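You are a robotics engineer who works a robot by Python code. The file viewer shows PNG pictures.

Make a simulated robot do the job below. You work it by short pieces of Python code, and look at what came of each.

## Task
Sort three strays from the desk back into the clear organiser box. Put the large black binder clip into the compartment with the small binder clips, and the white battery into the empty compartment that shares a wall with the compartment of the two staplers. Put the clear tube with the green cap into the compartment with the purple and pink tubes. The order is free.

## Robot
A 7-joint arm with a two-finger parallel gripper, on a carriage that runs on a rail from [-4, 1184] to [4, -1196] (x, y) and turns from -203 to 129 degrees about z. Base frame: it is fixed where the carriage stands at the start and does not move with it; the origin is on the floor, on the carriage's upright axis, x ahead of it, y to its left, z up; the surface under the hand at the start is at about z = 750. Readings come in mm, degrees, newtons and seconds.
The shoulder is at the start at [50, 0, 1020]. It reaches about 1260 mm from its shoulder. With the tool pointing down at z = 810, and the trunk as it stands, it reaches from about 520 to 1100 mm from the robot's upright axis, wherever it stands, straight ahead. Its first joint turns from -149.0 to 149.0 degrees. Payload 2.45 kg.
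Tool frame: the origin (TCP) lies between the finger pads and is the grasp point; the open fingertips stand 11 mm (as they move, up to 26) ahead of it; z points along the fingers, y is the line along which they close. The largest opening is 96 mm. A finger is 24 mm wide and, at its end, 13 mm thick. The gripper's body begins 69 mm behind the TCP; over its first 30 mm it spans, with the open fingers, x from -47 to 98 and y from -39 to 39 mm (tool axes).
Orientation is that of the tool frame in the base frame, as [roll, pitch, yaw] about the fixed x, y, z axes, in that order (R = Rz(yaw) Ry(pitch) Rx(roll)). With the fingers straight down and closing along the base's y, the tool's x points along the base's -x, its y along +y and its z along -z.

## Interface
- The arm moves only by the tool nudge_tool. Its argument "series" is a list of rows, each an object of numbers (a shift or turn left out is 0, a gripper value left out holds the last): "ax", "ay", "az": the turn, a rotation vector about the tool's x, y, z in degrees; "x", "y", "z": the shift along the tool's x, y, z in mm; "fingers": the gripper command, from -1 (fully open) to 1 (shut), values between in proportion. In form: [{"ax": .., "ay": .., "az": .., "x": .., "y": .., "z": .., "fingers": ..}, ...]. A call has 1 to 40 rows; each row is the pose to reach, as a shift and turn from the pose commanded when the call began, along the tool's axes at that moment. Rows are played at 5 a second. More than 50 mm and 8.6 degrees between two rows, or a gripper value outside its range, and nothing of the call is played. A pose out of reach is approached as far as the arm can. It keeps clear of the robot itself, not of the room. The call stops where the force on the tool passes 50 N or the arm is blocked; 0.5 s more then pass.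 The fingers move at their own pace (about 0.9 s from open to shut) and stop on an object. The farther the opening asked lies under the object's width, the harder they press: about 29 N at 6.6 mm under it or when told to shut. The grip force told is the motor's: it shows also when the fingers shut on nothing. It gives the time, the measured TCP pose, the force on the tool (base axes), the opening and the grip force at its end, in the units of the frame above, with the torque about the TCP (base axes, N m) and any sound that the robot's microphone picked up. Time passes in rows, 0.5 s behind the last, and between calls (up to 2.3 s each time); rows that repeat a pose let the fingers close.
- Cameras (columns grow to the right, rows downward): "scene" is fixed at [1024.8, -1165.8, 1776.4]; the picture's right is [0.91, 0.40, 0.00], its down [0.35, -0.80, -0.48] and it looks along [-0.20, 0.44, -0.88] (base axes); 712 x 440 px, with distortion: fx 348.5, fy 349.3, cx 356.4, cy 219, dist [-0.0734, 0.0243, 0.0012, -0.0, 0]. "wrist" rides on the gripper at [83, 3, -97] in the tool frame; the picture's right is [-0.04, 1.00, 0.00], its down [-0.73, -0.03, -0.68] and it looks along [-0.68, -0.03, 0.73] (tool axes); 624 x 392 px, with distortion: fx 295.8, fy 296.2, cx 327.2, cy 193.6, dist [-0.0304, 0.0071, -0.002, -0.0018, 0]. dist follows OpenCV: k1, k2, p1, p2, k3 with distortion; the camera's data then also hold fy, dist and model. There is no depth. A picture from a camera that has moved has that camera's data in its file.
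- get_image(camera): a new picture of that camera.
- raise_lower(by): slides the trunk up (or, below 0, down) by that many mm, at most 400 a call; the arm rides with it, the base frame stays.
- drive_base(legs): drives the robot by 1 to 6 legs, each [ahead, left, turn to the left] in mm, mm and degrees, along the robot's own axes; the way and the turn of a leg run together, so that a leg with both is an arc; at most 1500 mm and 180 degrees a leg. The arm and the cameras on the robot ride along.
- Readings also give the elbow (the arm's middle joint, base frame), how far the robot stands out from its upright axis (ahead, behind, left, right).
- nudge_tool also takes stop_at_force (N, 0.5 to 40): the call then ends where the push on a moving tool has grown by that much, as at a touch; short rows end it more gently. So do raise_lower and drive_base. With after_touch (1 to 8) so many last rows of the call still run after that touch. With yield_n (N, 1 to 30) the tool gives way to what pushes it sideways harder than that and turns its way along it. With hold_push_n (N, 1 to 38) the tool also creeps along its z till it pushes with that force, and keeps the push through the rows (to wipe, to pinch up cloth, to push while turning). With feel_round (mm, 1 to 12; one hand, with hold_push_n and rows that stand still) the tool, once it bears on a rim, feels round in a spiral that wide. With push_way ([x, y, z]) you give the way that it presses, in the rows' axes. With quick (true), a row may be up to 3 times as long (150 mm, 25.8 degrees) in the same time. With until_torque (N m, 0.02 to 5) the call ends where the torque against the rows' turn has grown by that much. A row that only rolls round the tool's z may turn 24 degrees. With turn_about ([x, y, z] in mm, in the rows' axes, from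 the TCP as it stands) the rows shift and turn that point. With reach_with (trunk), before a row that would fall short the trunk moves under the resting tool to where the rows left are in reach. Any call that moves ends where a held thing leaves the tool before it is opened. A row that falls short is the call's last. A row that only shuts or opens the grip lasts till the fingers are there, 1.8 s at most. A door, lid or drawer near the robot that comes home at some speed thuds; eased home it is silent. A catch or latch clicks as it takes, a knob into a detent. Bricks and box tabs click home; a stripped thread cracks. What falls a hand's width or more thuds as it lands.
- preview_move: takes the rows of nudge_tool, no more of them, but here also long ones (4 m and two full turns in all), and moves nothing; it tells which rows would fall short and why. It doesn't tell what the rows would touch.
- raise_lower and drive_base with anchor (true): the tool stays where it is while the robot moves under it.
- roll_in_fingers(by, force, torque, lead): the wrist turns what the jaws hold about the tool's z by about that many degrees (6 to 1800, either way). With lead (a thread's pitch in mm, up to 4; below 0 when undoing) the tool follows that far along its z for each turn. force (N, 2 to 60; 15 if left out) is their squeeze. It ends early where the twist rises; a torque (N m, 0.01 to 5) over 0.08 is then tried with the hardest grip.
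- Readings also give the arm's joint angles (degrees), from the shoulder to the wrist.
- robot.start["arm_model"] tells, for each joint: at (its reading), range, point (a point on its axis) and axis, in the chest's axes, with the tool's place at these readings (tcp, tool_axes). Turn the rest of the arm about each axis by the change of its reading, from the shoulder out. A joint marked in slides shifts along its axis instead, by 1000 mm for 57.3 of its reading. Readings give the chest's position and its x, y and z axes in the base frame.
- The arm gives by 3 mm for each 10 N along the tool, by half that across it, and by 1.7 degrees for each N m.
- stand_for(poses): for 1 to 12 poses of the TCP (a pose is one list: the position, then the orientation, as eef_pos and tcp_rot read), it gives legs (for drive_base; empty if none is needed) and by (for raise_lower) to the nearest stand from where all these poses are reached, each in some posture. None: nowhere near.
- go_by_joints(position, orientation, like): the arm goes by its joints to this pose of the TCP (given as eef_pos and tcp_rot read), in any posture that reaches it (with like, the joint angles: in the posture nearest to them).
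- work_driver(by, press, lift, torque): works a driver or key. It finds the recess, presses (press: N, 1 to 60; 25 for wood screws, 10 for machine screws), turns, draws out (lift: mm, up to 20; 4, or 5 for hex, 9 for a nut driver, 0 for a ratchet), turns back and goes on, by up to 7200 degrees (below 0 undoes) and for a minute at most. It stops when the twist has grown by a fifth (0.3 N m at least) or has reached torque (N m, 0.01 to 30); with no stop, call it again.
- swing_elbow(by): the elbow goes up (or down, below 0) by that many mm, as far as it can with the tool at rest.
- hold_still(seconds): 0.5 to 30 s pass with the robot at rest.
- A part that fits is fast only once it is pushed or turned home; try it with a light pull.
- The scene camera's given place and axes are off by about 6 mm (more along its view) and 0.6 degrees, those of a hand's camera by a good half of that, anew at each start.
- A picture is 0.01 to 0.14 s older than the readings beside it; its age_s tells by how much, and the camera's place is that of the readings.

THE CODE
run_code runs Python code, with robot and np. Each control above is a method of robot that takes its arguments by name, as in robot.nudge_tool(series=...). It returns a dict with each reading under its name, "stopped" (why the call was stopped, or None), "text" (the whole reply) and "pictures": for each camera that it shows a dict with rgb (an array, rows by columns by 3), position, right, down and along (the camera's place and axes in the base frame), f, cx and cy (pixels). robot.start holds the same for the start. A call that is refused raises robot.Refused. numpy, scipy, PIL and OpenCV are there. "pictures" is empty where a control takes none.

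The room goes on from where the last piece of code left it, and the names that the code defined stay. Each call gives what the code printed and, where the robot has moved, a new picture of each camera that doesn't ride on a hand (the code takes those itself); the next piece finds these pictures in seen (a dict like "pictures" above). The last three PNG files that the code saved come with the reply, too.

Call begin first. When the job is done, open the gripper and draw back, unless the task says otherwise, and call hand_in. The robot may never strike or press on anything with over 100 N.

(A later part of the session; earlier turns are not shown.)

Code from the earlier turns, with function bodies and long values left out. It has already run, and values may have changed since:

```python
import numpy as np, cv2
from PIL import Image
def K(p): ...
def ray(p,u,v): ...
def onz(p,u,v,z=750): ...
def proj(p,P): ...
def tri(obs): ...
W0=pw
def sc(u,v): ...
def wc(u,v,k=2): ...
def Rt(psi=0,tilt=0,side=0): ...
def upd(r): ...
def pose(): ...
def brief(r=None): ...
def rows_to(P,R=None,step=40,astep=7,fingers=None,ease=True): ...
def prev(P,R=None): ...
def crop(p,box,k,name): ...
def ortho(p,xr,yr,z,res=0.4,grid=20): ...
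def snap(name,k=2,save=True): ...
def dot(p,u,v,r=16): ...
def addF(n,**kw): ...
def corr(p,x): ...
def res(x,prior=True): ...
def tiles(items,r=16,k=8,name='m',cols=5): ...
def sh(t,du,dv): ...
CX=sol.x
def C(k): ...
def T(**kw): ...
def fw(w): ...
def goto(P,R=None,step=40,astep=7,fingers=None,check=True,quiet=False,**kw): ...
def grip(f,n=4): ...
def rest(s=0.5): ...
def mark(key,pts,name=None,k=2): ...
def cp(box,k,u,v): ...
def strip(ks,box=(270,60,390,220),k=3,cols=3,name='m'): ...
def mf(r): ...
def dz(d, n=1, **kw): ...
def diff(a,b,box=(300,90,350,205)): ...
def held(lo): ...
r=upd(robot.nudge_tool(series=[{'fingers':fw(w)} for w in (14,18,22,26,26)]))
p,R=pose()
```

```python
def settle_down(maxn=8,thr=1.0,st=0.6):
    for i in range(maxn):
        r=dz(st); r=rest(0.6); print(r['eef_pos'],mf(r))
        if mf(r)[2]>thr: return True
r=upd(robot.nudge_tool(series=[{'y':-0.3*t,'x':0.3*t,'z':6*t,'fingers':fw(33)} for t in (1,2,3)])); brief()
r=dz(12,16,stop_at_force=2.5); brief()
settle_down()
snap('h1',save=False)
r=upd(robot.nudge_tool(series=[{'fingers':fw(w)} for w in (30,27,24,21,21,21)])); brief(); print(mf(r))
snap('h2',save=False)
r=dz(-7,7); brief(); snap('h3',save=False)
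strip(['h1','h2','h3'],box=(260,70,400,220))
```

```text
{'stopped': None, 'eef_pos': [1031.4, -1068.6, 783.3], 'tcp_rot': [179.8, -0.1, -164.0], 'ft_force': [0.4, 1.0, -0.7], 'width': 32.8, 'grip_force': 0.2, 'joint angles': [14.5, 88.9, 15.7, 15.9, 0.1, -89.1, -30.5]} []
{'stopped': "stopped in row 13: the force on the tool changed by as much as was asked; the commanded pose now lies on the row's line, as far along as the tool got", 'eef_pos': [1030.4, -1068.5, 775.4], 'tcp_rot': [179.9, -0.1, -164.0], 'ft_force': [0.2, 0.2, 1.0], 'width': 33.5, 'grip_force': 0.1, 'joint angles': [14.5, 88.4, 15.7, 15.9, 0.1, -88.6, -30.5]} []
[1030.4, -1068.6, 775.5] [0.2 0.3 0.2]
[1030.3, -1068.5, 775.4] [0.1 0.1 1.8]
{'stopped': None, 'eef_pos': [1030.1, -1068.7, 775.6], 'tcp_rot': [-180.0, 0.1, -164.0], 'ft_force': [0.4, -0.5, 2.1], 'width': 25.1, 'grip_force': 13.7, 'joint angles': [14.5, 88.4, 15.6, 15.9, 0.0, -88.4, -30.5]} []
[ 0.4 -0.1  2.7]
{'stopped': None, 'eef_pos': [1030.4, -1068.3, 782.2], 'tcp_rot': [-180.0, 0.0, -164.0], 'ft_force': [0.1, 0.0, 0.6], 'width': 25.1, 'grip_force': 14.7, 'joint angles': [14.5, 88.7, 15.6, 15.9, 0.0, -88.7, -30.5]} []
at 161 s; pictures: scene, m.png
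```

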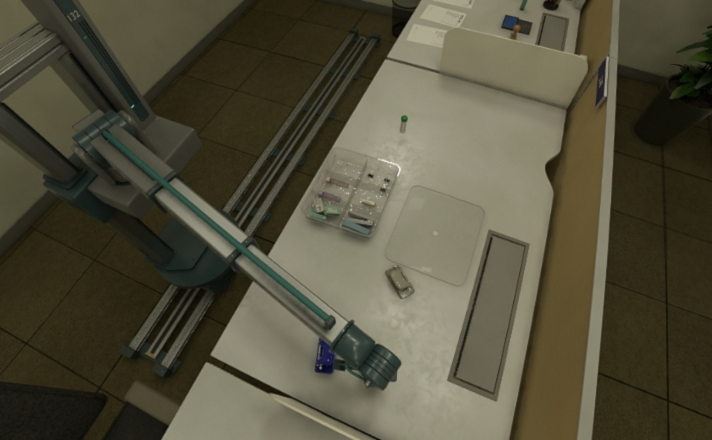

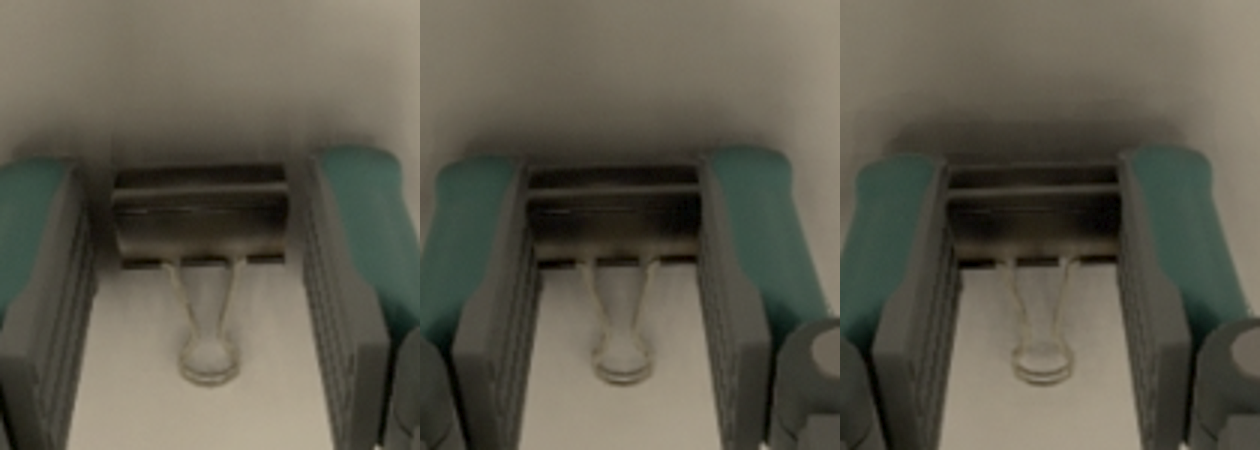

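```python
rows=[]
for i in range(3): rows+=[{'z':-8},{'z':0},{'y':10,'z':-2},{'y':0},{'x':-10,'z':-2},{'x':0}]
r=upd(robot.nudge_tool(series=rows)); brief(); snap('h4',save=False); held(23)
d=diff('h3','h4',(300,115,355,205)); print(d); assert abs(d[0][1])<0.7
p,R=pose()
goto(p+[0,0,25],R,step=4); held(23)
goto([990,-960,830],Rt(25,0),step=10,astep=3); held(23)
goto([900,-850,875],Rt(45,0),step=10,astep=3); held(23)
goto([790,-492,875],Rt(90,0),step=15,astep=3); held(23)
rest(); snap('h5')
p,R=pose(); mark('h5',[p*[1,1,0]+a*R[:,0]+b*R[:,1]+[0,0,754] for a in(-12,12) for b in(-28.5,28.5)]+[p*[1,1,0]-34*R[:,0]+[0,0,754]])
```

```text
{'stopped': None, 'eef_pos': [1031.6, -1068.8, 781.3], 'tcp_rot': [-180.0, 0.1, -164.0], 'ft_force': [-0.4, 0.0, 0.1], 'width': 25.1, 'grip_force': 14.1, 'joint angles': [14.4, 88.8, 15.6, 15.9, 0.0, -88.7, -30.5]} []
((-0.014683365655798752, -0.02549390294552012), 0.9495714145236546)
{'stopped': None, 'eef_pos': [1031.4, -1070.5, 807.0], 'tcp_rot': [-180.0, 0.0, -164.0], 'ft_force': [0.4, 0.5, 0.0], 'width': 25.1, 'grip_force': 13.7, 'joint angles': [14.5, 90.1, 15.6, 15.9, 0.0, -90.1, -30.6]} []
{'stopped': None, 'eef_pos': [988.1, -959.4, 828.2], 'tcp_rot': [180.0, 0.1, -154.7], 'ft_force': [-0.3, 0.1, 0.6], 'width': 25.1, 'grip_force': 13.6, 'joint angles': [8.7, 91.6, 13.8, 14.1, 0.1, -91.6, -33.9]} []
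{'stopped': None, 'eef_pos': [900.3, -850.0, 875.7], 'tcp_rot': [179.9, -0.4, -135.2], 'ft_force': [0.0, 0.1, 0.2], 'width': 25.1, 'grip_force': 14.4, 'joint angles': [2.2, 94.9, 11.1, 11.4, -0.1, -95.2, -47.2]} []
{'stopped': None, 'eef_pos': [790.9, -491.5, 877.7], 'tcp_rot': [-179.9, 0.2, -90.0], 'ft_force': [0.5, 0.1, 0.5], 'width': 25.1, 'grip_force': 14.1, 'joint angles': [-23.7, 95.2, 9.9, 10.1, 0.2, -95.0, -66.4]} []
at 181 s; pictures: scene, h5.png
```

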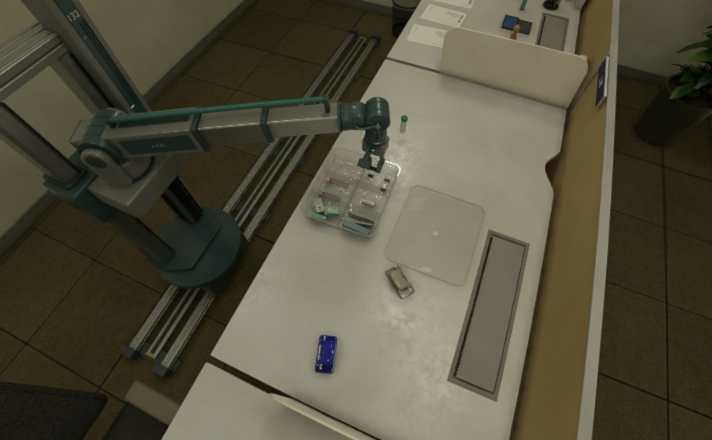

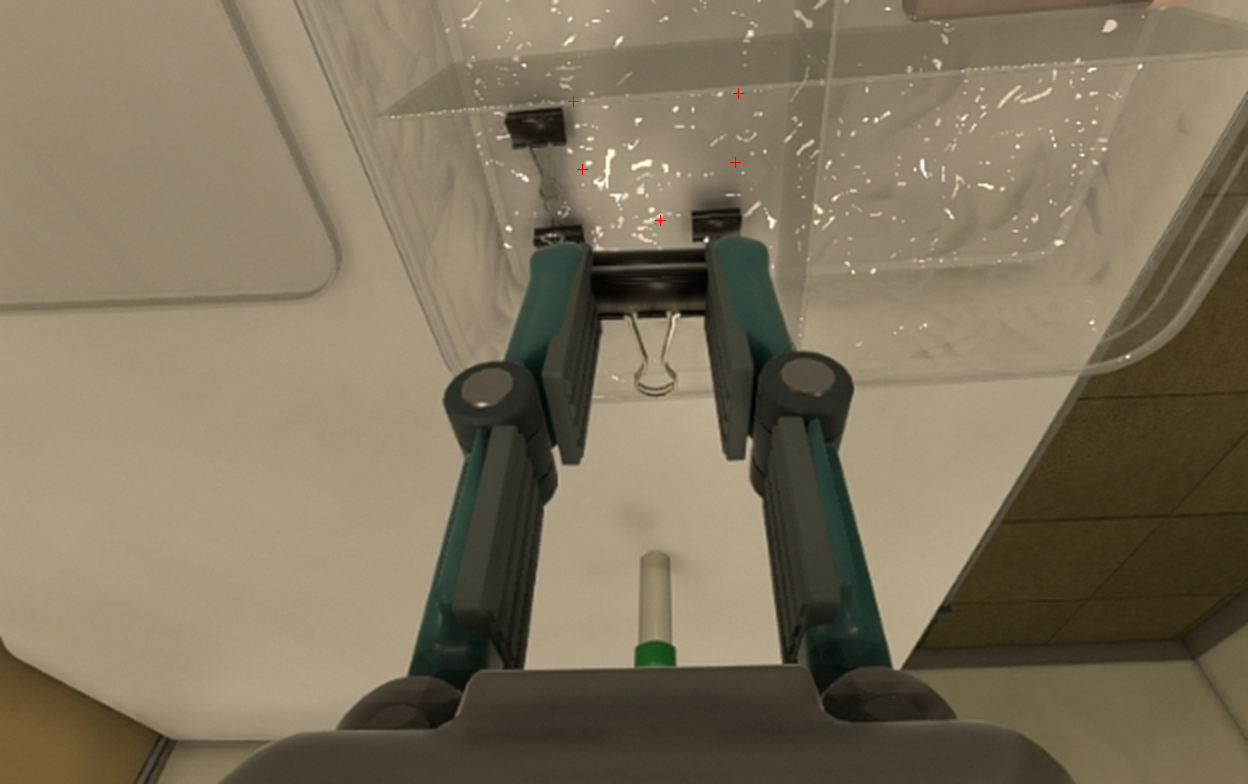

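```python
goto([789.5,-491,830],Rt(90,0),step=6,stop_at_force=4); held(23)
goto([789.5,-491,795],Rt(90,0),step=3,stop_at_force=3); held(23)
rest(); snap('h6')
p,R=pose(); mark('h6',[p*[1,1,0]+a*R[:,0]+b*R[:,1]+[0,0,754] for a in(-12,12) for b in(-28.5,28.5)]+[p*[1,1,0]-34*R[:,0]+[0,0,754]])
```

```text
{'stopped': None, 'eef_pos': [788.9, -491.5, 827.8], 'tcp_rot': [-179.7, -0.2, -89.9], 'ft_force': [1.2, -0.6, -0.2], 'width': 25.1, 'grip_force': 13.9, 'joint angles': [-23.9, 91.8, 9.7, 10.0, -0.3, -91.6, -66.2]} []
{'stopped': None, 'eef_pos': [790.4, -490.9, 797.0], 'tcp_rot': [-180.0, 0.3, -89.8], 'ft_force': [-1.0, -0.7, -0.1], 'width': 25.1, 'grip_force': 13.8, 'joint angles': [-23.8, 89.5, 9.8, 10.0, 0.2, -89.4, -66.4]} []
at 187 s; pictures: scene, h6.png
```

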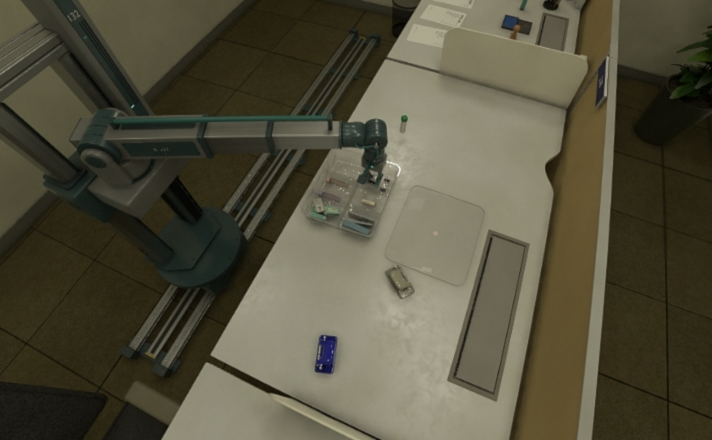

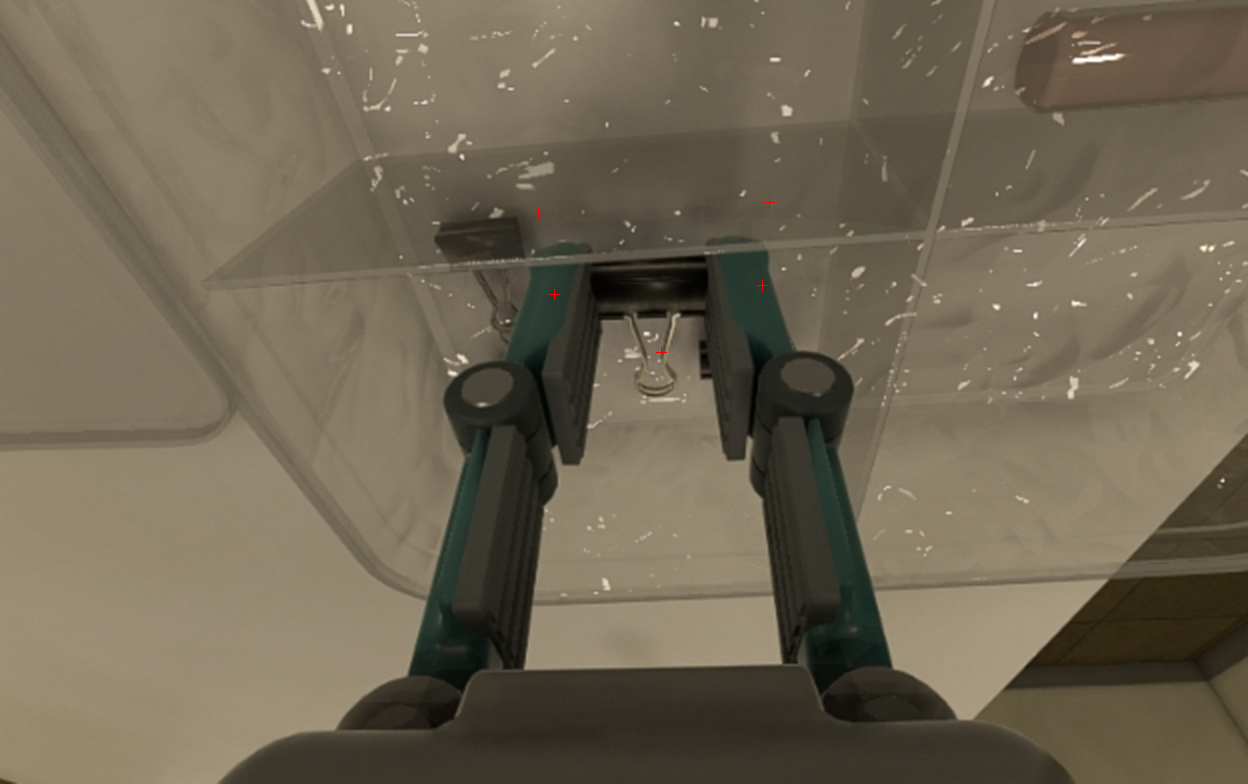

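```python
r=dz(24,30,stop_at_force=2.5); brief()
p,R=pose(); assert p[2]<781,p
snap('h7')
r=upd(robot.nudge_tool(series=[{'fingers':fw(w)} for w in (25,28,31,31)])); brief()
r=dz(-20,6); brief()
r=dz(-80,6); brief()
goto([800,-485,885],Rt(88,25),fingers=-1)
rest(); snap('h8')
```

```text
{'stopped': "stopped in row 25: the force on the tool changed by as much as was asked; the commanded pose now lies on the row's line, as far along as the tool got", 'eef_pos': [789.6, -489.8, 779.0], 'tcp_rot': [-180.0, 0.2, -89.8], 'ft_force': [0.3, 0.5, 1.3], 'width': 25.1, 'grip_force': 14.2, 'joint angles': [-23.8, 88.3, 9.8, 10.0, 0.2, -88.2, -66.4]} []
{'stopped': None, 'eef_pos': [789.1, -489.2, 779.4], 'tcp_rot': [-180.0, 0.2, -89.8], 'ft_force': [-0.9, 0.1, 1.0], 'width': 31.2, 'grip_force': 0.0, 'joint angles': [-23.9, 88.3, 9.8, 10.0, 0.2, -88.2, -66.3]} []
{'stopped': None, 'eef_pos': [789.0, -490.7, 799.9], 'tcp_rot': [-180.0, 0.2, -89.8], 'ft_force': [0.0, 0.3, 0.4], 'width': 31.2, 'grip_force': 0.0, 'joint angles': [-23.9, 89.7, 9.8, 10.0, 0.2, -89.6, -66.3]} []
{'stopped': None, 'eef_pos': [790.8, -492.2, 879.4], 'tcp_rot': [-180.0, 0.2, -89.8], 'ft_force': [0.2, 0.0, 0.0], 'width': 31.2, 'grip_force': 0.0, 'joint angles': [-23.8, 95.4, 9.9, 10.1, 0.2, -95.3, -66.4]} []
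{'stopped': None, 'eef_pos': [798.5, -483.4, 886.0], 'tcp_rot': [179.9, -25.1, -92.4], 'ft_force': [-0.4, 0.5, -0.1], 'width': 96.0, 'grip_force': 0.1, 'joint angles': [-29.6, 94.1, 11.5, 11.7, -22.0, -106.8, -62.2]} []
at 199 s; pictures: scene, h7.png, h8.png
```

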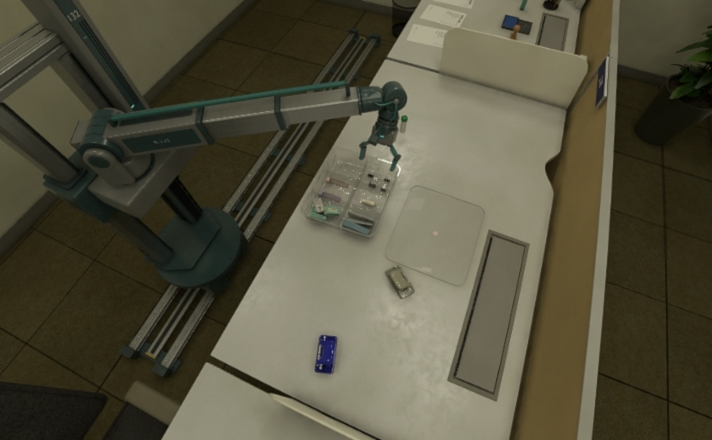

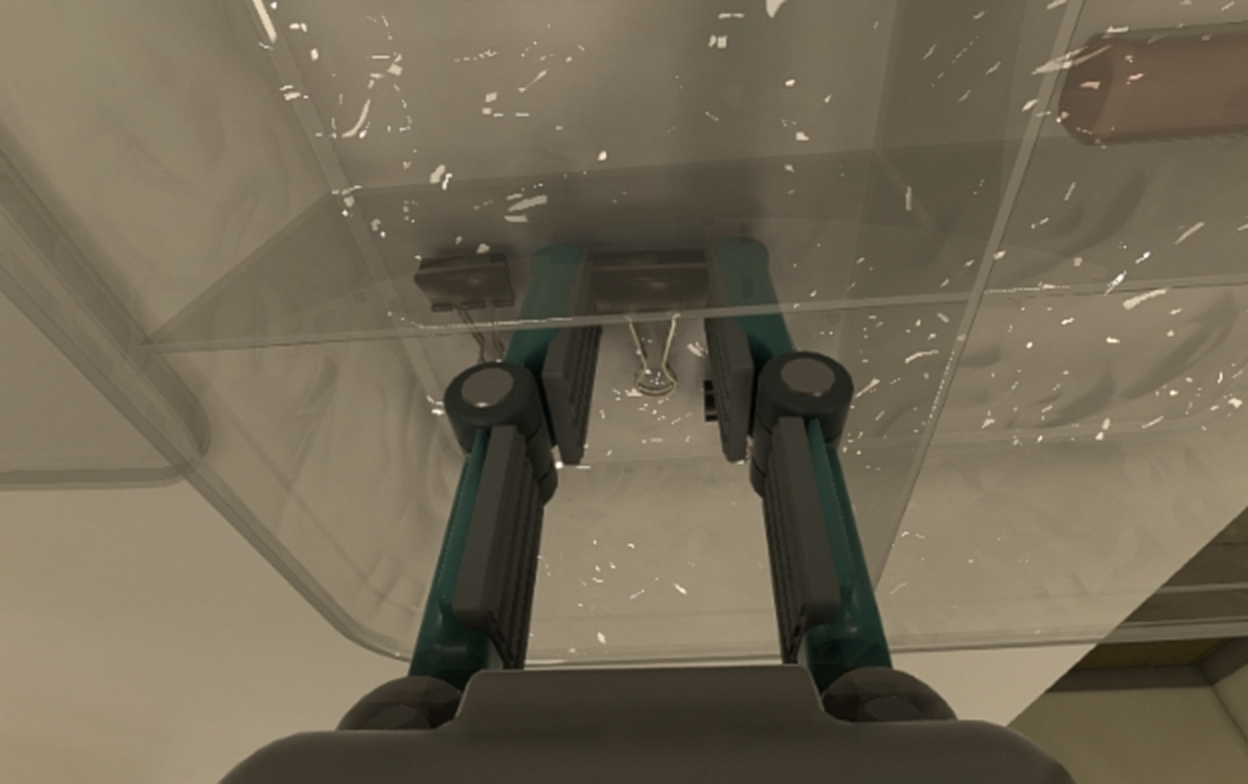

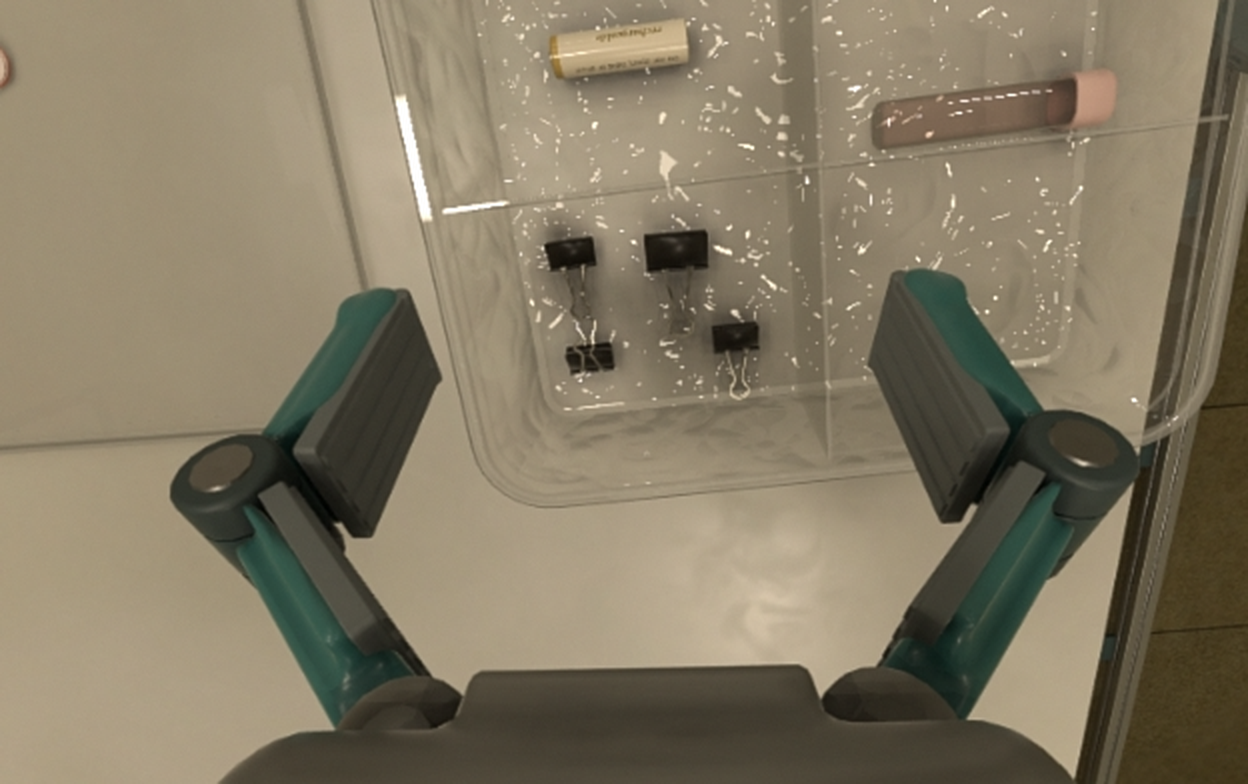

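```python
for uv in [(1248,265),(1125,430)]: print('left divider foot',onz(corr(W0,CX),*wc(*uv),750))
goto([800,-720,950],Rt(90,20))
r=upd(robot.drive_base(legs=[[0,480,0]])); print(r['text'])
goto([800,-215,910],Rt(90,42))
rest(); snap('i0')
goto([800,-320,870],Rt(90,-10))
rest(); snap('i1')
```

```text
left divider foot [906.6 204.3 750. ]
left divider foot [1116.3  200.3  750. ]
{'stopped': None, 'eef_pos': [800.0, -719.1, 948.4], 'tcp_rot': [-179.9, -20.0, -89.9], 'ft_force': [0.0, -0.5, -0.4], 'width': 96.0, 'grip_force': 0.0, 'joint angles': [-12.9, 99.7, 9.0, 9.2, -20.0, -103.4, -81.4]} []
time_s: 204.8
eef_pos: [799.5, -243.8, 946.8]
tcp_rot: [-179.9, -19.9, -90.5]
ft_force: [0.8, -0.3, -0.3]
torque: [0.02, -0.01, 0.01]
width: 96.0
grip_force: 0.1
joint angles: [-12.9, 99.8, 9.0, 9.2, -20.0, -103.5, -81.3]
elbow: [704.2, -192.8, 1135.5]
trunk travel left (down, up): [-525.0, 185.0]
robot x, y, heading: [-1.8, -335.7, -0.6]
stands out: [867.0, 219.0, 1730.0, 1073.0]
chest position: [1.1, -333.0, 1019.0]
chest axes: [[1.0, -0.0096, -0.0001], [0.0096, 1.0, -0.0001], [0.0001, 0.0001, 1.0]]
{'stopped': None, 'eef_pos': [800.9, -216.2, 912.8], 'tcp_rot': [-180.0, -41.9, -90.2], 'ft_force': [1.4, -0.3, 0.1], 'width': 96.0, 'grip_force': 0.1, 'joint angles': [-20.0, 93.8, 9.5, 9.7, -41.0, -105.7, -77.8]} []
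{'stopped': None, 'eef_pos': [799.9, -320.2, 869.7], 'tcp_rot': [-179.9, 9.8, -89.9], 'ft_force': [-0.6, 0.4, 0.0], 'width': 96.0, 'grip_force': 0.0, 'joint angles': [1.2, 94.8, 8.3, 8.5, 9.8, -95.0, -91.0]} []
at 210 s; pictures: scene, i0.png, i1.png
```

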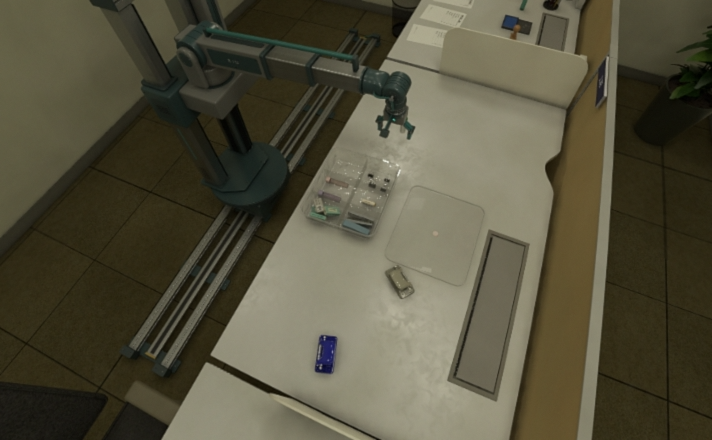

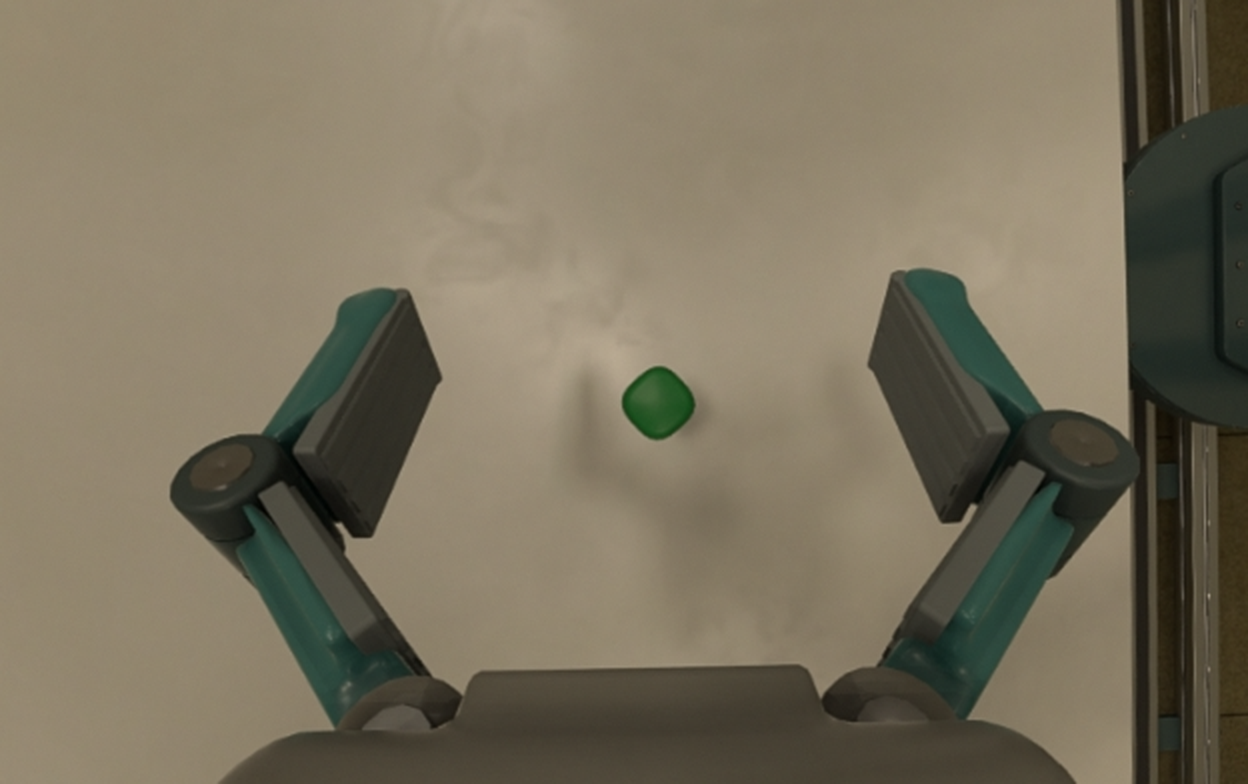

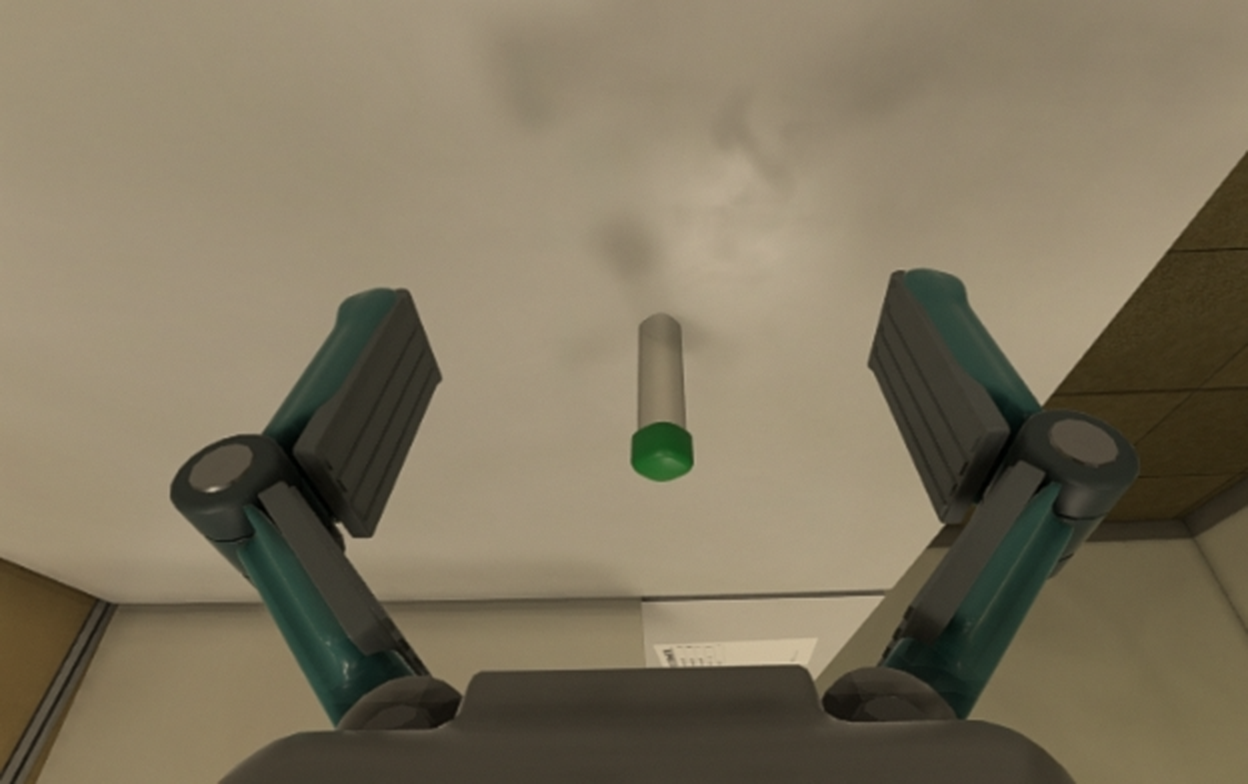

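```python
print('top',T(i0=(658,402),i1=(662,463)))
print('base',onz(C('i1'),*wc(660,328),750), onz(C('h5'),*wc(655,560),750))
top=T(i0=(658,402),i1=(662,463))[0]
o=ortho(C('i0'),(top[0]-20,top[0]+20),(top[1]-20,top[1]+20),top[2]-3,0.1,0)
m=(o[...,1].astype(int)-o[...,0]>10)
yy,xx=np.nonzero(m); X=top[0]+20-0.1*yy; Y=top[1]+20-0.1*xx
cx_,cy_=X.mean(),Y.mean(); z4=((X-cx_+1j*(Y-cy_))**4).sum(); ang=np.degrees(np.angle(z4))/4
print(cx_,cy_,'corner dir',ang)
a=np.radians(ang+45); print('across flats',np.ptp((X)*np.cos(a)+Y*np.sin(a)),np.ptp(-X*np.sin(a)+Y*np.cos(a)))
Image.fromarray(o).save('o1.png')
for psi in(45,):
    prev([770,-240,880],Rt(psi,-40))
```

```text
top (array([ 804.1, -202.9,  827.9]), array([0.1, 0.1]))
base [ 803.9 -199.6  750. ] [ 804.3 -194.8  750. ]
804.124329191704 -202.47561215004706 corner dir -5.138160090796899
across flats 23.351677431066832 23.54626007138984
every row is in reach
at 210 s; pictures: scene, o1.png
```

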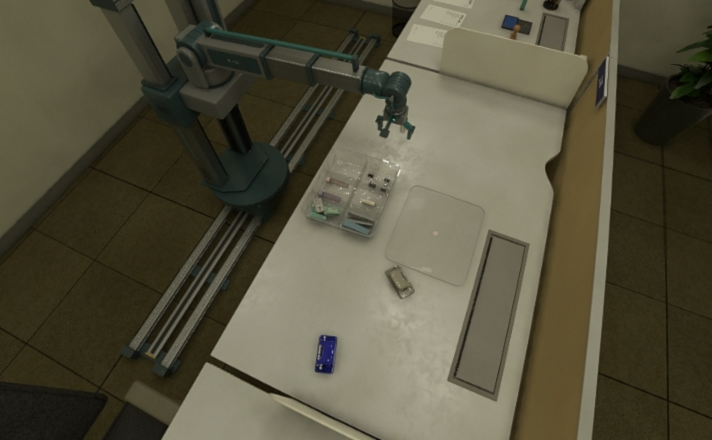

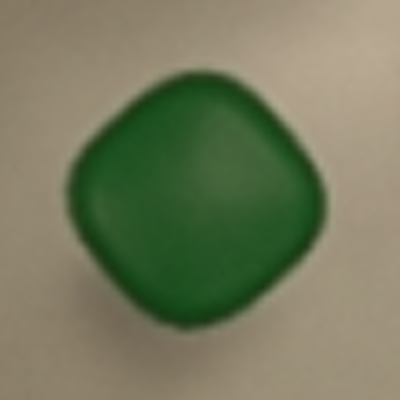

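```python
TB=np.array([804.1,-202.3,797]); psi=41
Rg=Rt(psi,-40); hdir=np.array([np.cos(np.radians(psi)),np.sin(np.radians(psi)),0])
Pg=TB-13*hdir
Pp=Pg-75*Rg[:,2]
print(Pg,Pp)
goto(Pp+[0,0,25],Rg,step=25,astep=5,fingers=fw(56))
goto(Pg-45*Rg[:,2],Rg,step=10,stop_at_force=4)
rest(); snap('i2')
mark('i2',[[804.1,-202.3,750],[804.1,-202.3,828]])
```

```text
[ 794.3 -210.8  797. ] [ 757.9 -242.5  854.5]
{'stopped': None, 'eef_pos': [756.3, -243.9, 879.8], 'tcp_rot': [179.7, 40.0, -138.9], 'ft_force': [0.1, -0.7, -0.3], 'width': 56.0, 'grip_force': 0.1, 'joint angles': [-0.5, 92.3, 4.0, 4.2, 28.6, -63.2, -47.6]} []
{'stopped': None, 'eef_pos': [772.8, -228.5, 831.2], 'tcp_rot': [-179.8, 40.0, -139.0], 'ft_force': [0.3, 0.4, 0.1], 'width': 56.0, 'grip_force': 0.0, 'joint angles': [-2.0, 87.9, 4.4, 4.6, 28.5, -58.3, -48.2]} []
at 217 s; pictures: scene, i2.png
```

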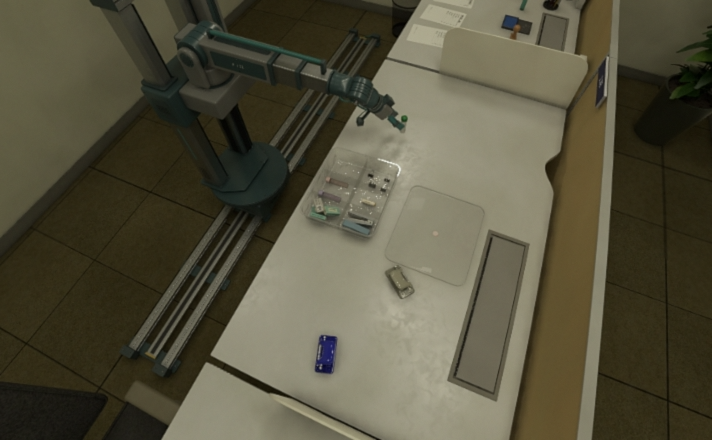

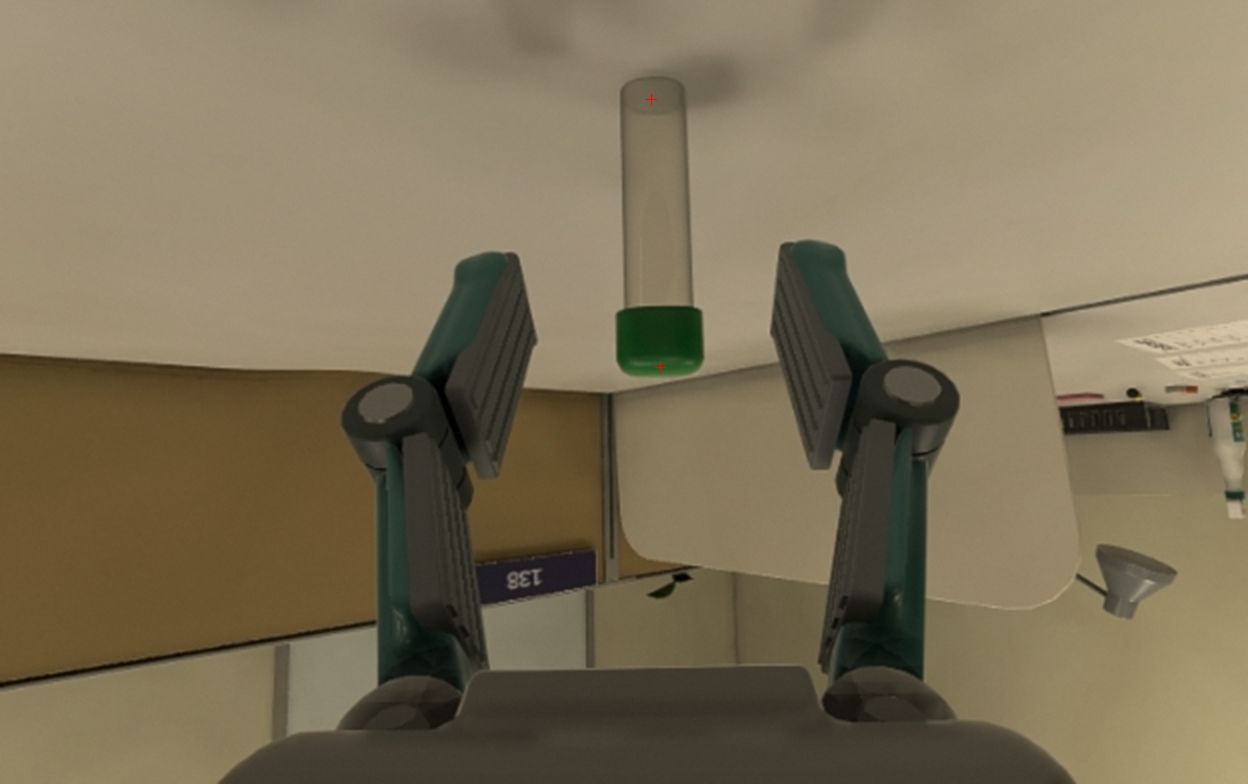

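```python
goto(Pg,Rg,step=4,stop_at_force=3)
rest(); p,R=pose(); print('tube in tool',R.T@(np.array([804.1,-202.3,790])-p))
grip(fw(34),3); rest(); snap('i3')
mark('i3',[[804.1,-202.3,750],[804.1,-202.3,828]])
```

```text
{'stopped': None, 'eef_pos': [795.8, -210.3, 796.4], 'tcp_rot': [-179.8, 40.0, -139.0], 'ft_force': [0.6, -0.1, 0.5], 'width': 56.0, 'grip_force': 0.1, 'joint angles': [-3.5, 84.9, 5.1, 5.3, 28.8, -54.9, -48.4]} []
tube in tool [-4.8  0.8 12.2]
{'stopped': None, 'eef_pos': [795.9, -210.4, 796.3], 'tcp_rot': [-179.8, 40.0, -139.0], 'ft_force': [-0.1, 0.1, 0.1], 'width': 33.9, 'grip_force': 0.1, 'joint angles': [-3.5, 84.9, 5.1, 5.3, 28.8, -54.9, -48.4]} []
at 222 s; pictures: scene, i3.png
```

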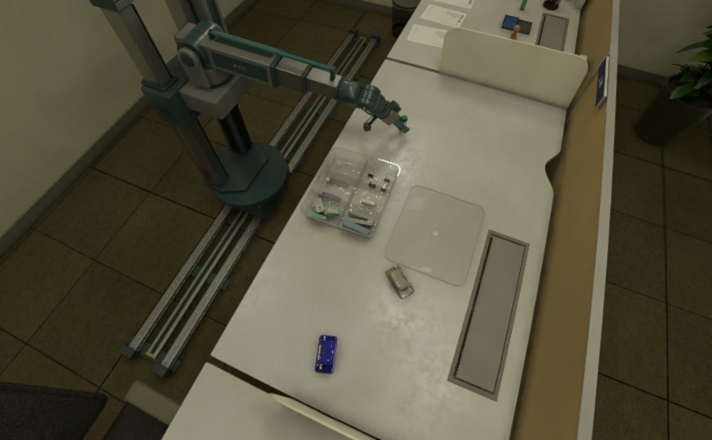

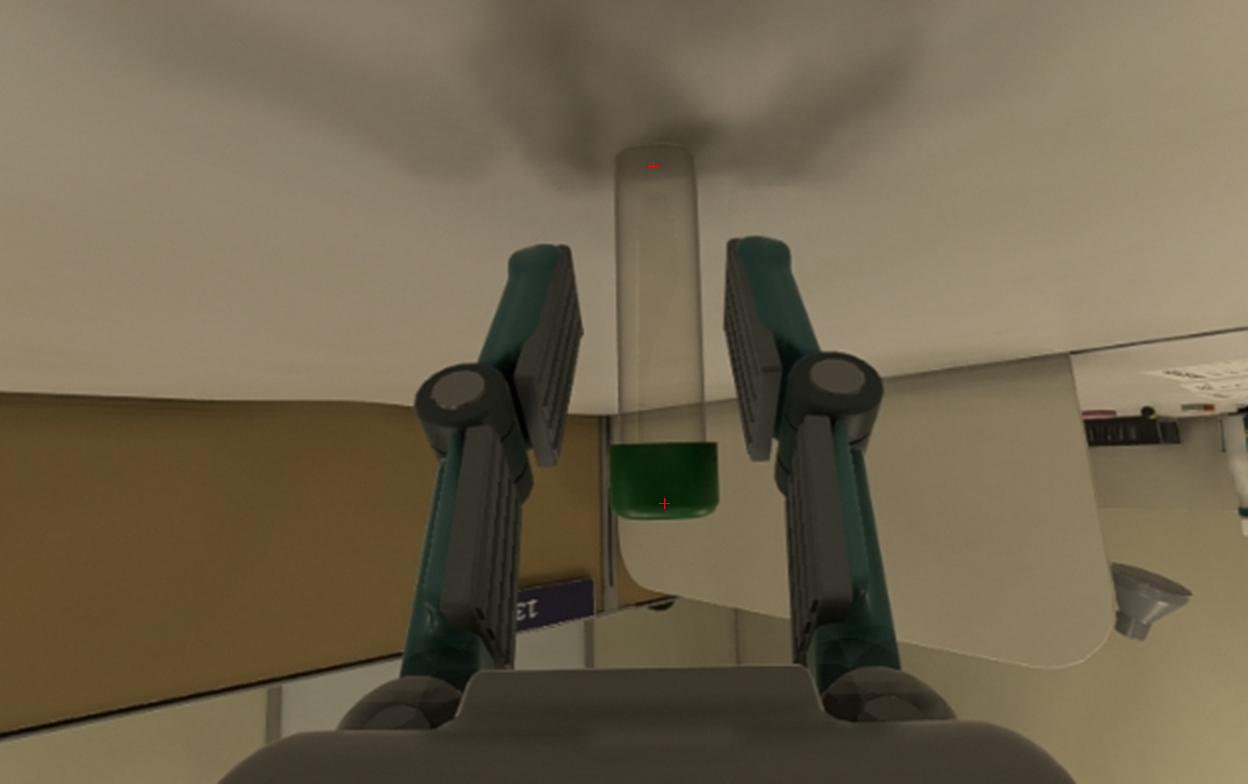

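```python
r=upd(robot.nudge_tool(series=[{'y':1.2,'x':1.1,'z':-1.0}]*2)); brief()
r=upd(robot.nudge_tool(series=[{'fingers':fw(w)} for w in (30,27,24,22,20,18,16,15,15,15)])); brief()
snap('i4',save=False)
Pgr,Rgr=pose()
r=dz(-8,6); brief(); snap('i5',save=False)
r=rest(2); brief(); snap('i6',save=False)
strip(['i4','i5','i6'],box=(260,55,400,275))
```

```text
{'stopped': None, 'eef_pos': [794.4, -210.9, 797.7], 'tcp_rot': [-179.8, 40.0, -139.0], 'ft_force': [0.1, -0.5, -0.9], 'width': 33.9, 'grip_force': 0.0, 'joint angles': [-3.6, 84.9, 5.1, 5.3, 28.8, -54.9, -48.4]} []
{'stopped': None, 'eef_pos': [794.3, -210.9, 797.6], 'tcp_rot': [-179.8, 40.0, -139.0], 'ft_force': [0.1, 0.3, 0.1], 'width': 18.3, 'grip_force': 14.2, 'joint angles': [-3.6, 84.9, 5.1, 5.3, 28.8, -54.9, -48.4]} []
{'stopped': None, 'eef_pos': [791.6, -209.3, 805.7], 'tcp_rot': [-179.8, 40.0, -139.0], 'ft_force': [0.2, 0.3, 0.1], 'width': 18.3, 'grip_force': 13.8, 'joint angles': [-3.5, 85.6, 5.1, 5.2, 28.5, -55.6, -48.0]} []
{'stopped': None, 'eef_pos': [791.6, -209.3, 805.4], 'tcp_rot': [-179.8, 40.0, -139.0], 'ft_force': [-0.2, -0.2, 0.8], 'width': 18.3, 'grip_force': 13.9, 'joint angles': [-3.5, 85.6, 5.1, 5.2, 28.6, -55.5, -48.0]} []
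at 229 s; pictures: scene, m.png
```

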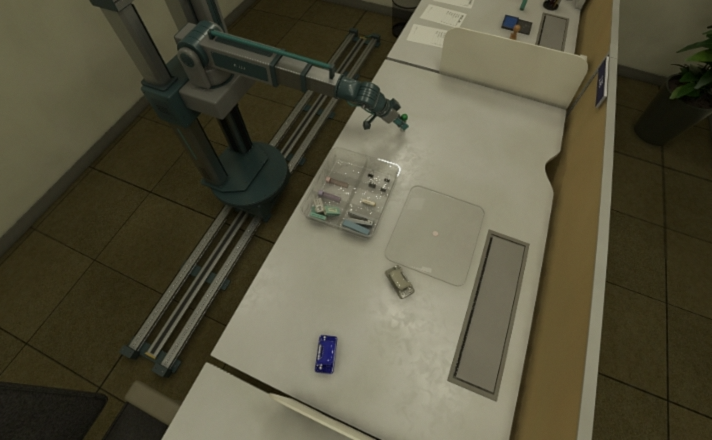

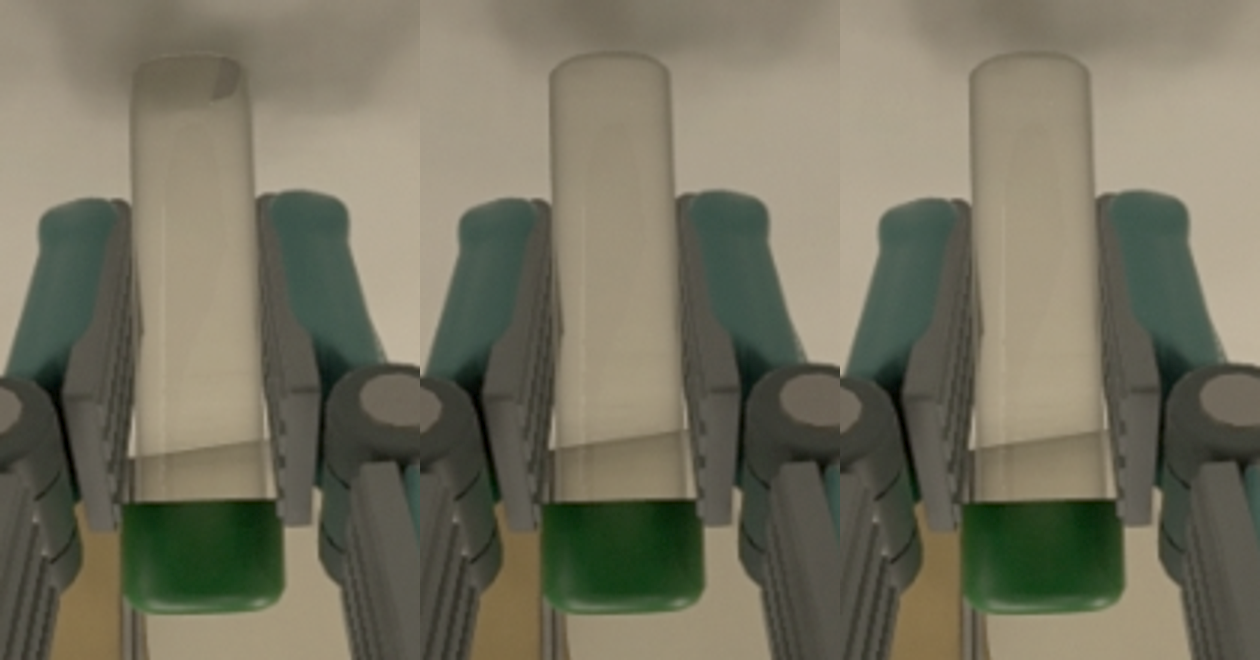

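```python
p,R=pose()
goto([795,-215,818],R,step=4); held(17)
goto([790,-230,818],Rt(90,5),step=10,astep=3); held(17)
goto([790,-245,805],Rt(90,50),step=10,astep=3); held(17)
rest(); snap('i7')
print(diff('i6','i7',(300,200,360,262)),diff('i6','i7',(300,65,360,125)))
```

```text
{'stopped': None, 'eef_pos': [796.2, -215.5, 816.4], 'tcp_rot': [-179.8, 40.0, -139.0], 'ft_force': [-0.8, 0.6, -0.2], 'width': 18.3, 'grip_force': 13.3, 'joint angles': [-3.1, 86.7, 5.1, 5.3, 28.5, -56.7, -47.9]} []
{'stopped': None, 'eef_pos': [790.7, -231.3, 818.5], 'tcp_rot': [179.9, -4.8, -89.8], 'ft_force': [-0.8, -0.7, -0.1], 'width': 18.3, 'grip_force': 14.5, 'joint angles': [-10.0, 91.1, 8.2, 8.4, -4.8, -92.1, -80.8]} []
{'stopped': None, 'eef_pos': [789.4, -244.2, 806.7], 'tcp_rot': [179.7, -49.9, -89.8], 'ft_force': [-0.4, -0.8, -0.2], 'width': 18.3, 'grip_force': 13.8, 'joint angles': [-19.6, 84.6, 9.3, 9.4, -47.4, -101.0, -73.5]} []
((-27.47419134695849, 0.542840142545181), 0.5345443046341339) ((0.06419825250141642, -0.13924149214284753), 0.5365589798821343)
at 240 s; pictures: scene, i7.png
```

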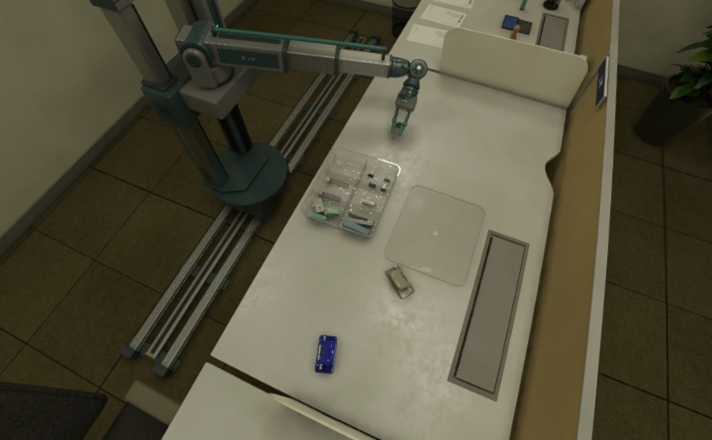

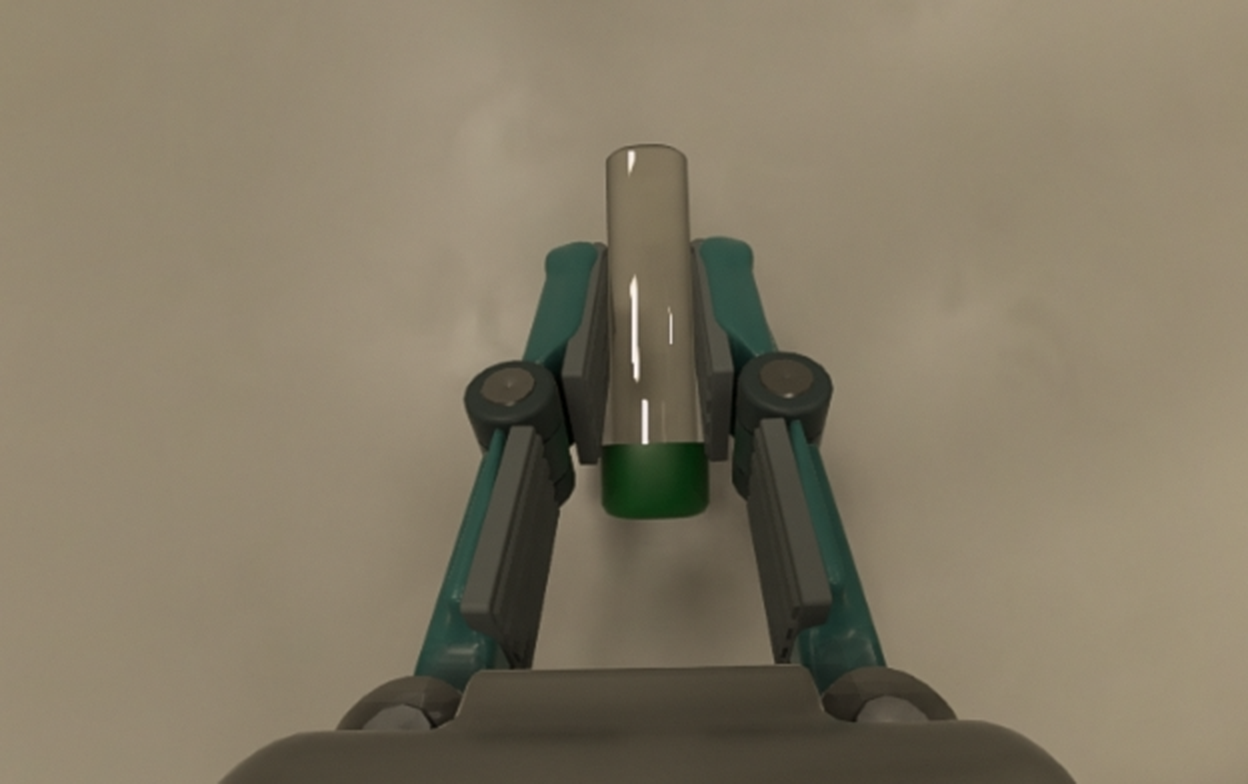

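```python
r=dz(20,6,stop_at_force=3); brief()
r=dz(18,24,stop_at_force=2.5); brief()
p,R=pose(); assert r['stopped'] and p[2]<779,p
snap('i8',save=False)
r=upd(robot.nudge_tool(series=[{'fingers':fw(w)} for w in (18,21,24,28,34,38)])); brief()
rest(); snap('i9',save=False)
r=dz(-20,5); brief()
r=dz(-60,4); brief()
rest(); snap('j0')
strip(['i8','i9'],box=(250,55,410,275),cols=2)
```

```text
{'stopped': None, 'eef_pos': [789.4, -243.1, 785.6], 'tcp_rot': [179.8, -50.0, -89.7], 'ft_force': [1.1, -0.5, 0.3], 'width': 18.3, 'grip_force': 13.9, 'joint angles': [-19.7, 83.0, 9.3, 9.5, -47.2, -100.0, -72.3]} []
{'stopped': "stopped in row 15: the force on the tool changed by as much as was asked; the commanded pose now lies on the row's line, as far along as the tool got", 'eef_pos': [789.0, -244.0, 776.5], 'tcp_rot': [179.8, -50.0, -89.8], 'ft_force': [0.7, -0.1, 0.5], 'width': 18.3, 'grip_force': 14.1, 'joint angles': [-19.7, 82.4, 9.3, 9.5, -47.2, -99.5, -71.8]} []
{'stopped': None, 'eef_pos': [789.8, -245.3, 776.1], 'tcp_rot': [179.8, -50.0, -89.8], 'ft_force': [-0.1, -0.5, -0.7], 'width': 37.5, 'grip_force': 0.0, 'joint angles': [-19.6, 82.4, 9.3, 9.5, -47.2, -99.5, -71.8]} []
{'stopped': None, 'eef_pos': [788.9, -245.1, 795.4], 'tcp_rot': [179.8, -50.0, -89.8], 'ft_force': [0.5, -0.1, -0.6], 'width': 37.5, 'grip_force': 0.1, 'joint angles': [-19.6, 83.8, 9.3, 9.4, -47.3, -100.4, -72.9]} []
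{'stopped': None, 'eef_pos': [788.8, -245.0, 854.8], 'tcp_rot': [179.7, -49.9, -89.7], 'ft_force': [0.2, 0.3, -0.2], 'width': 37.5, 'grip_force': 0.1, 'joint angles': [-19.7, 88.2, 9.2, 9.3, -48.0, -103.4, -76.2]} []
at 252 s; pictures: scene, j0.png, m.png
```

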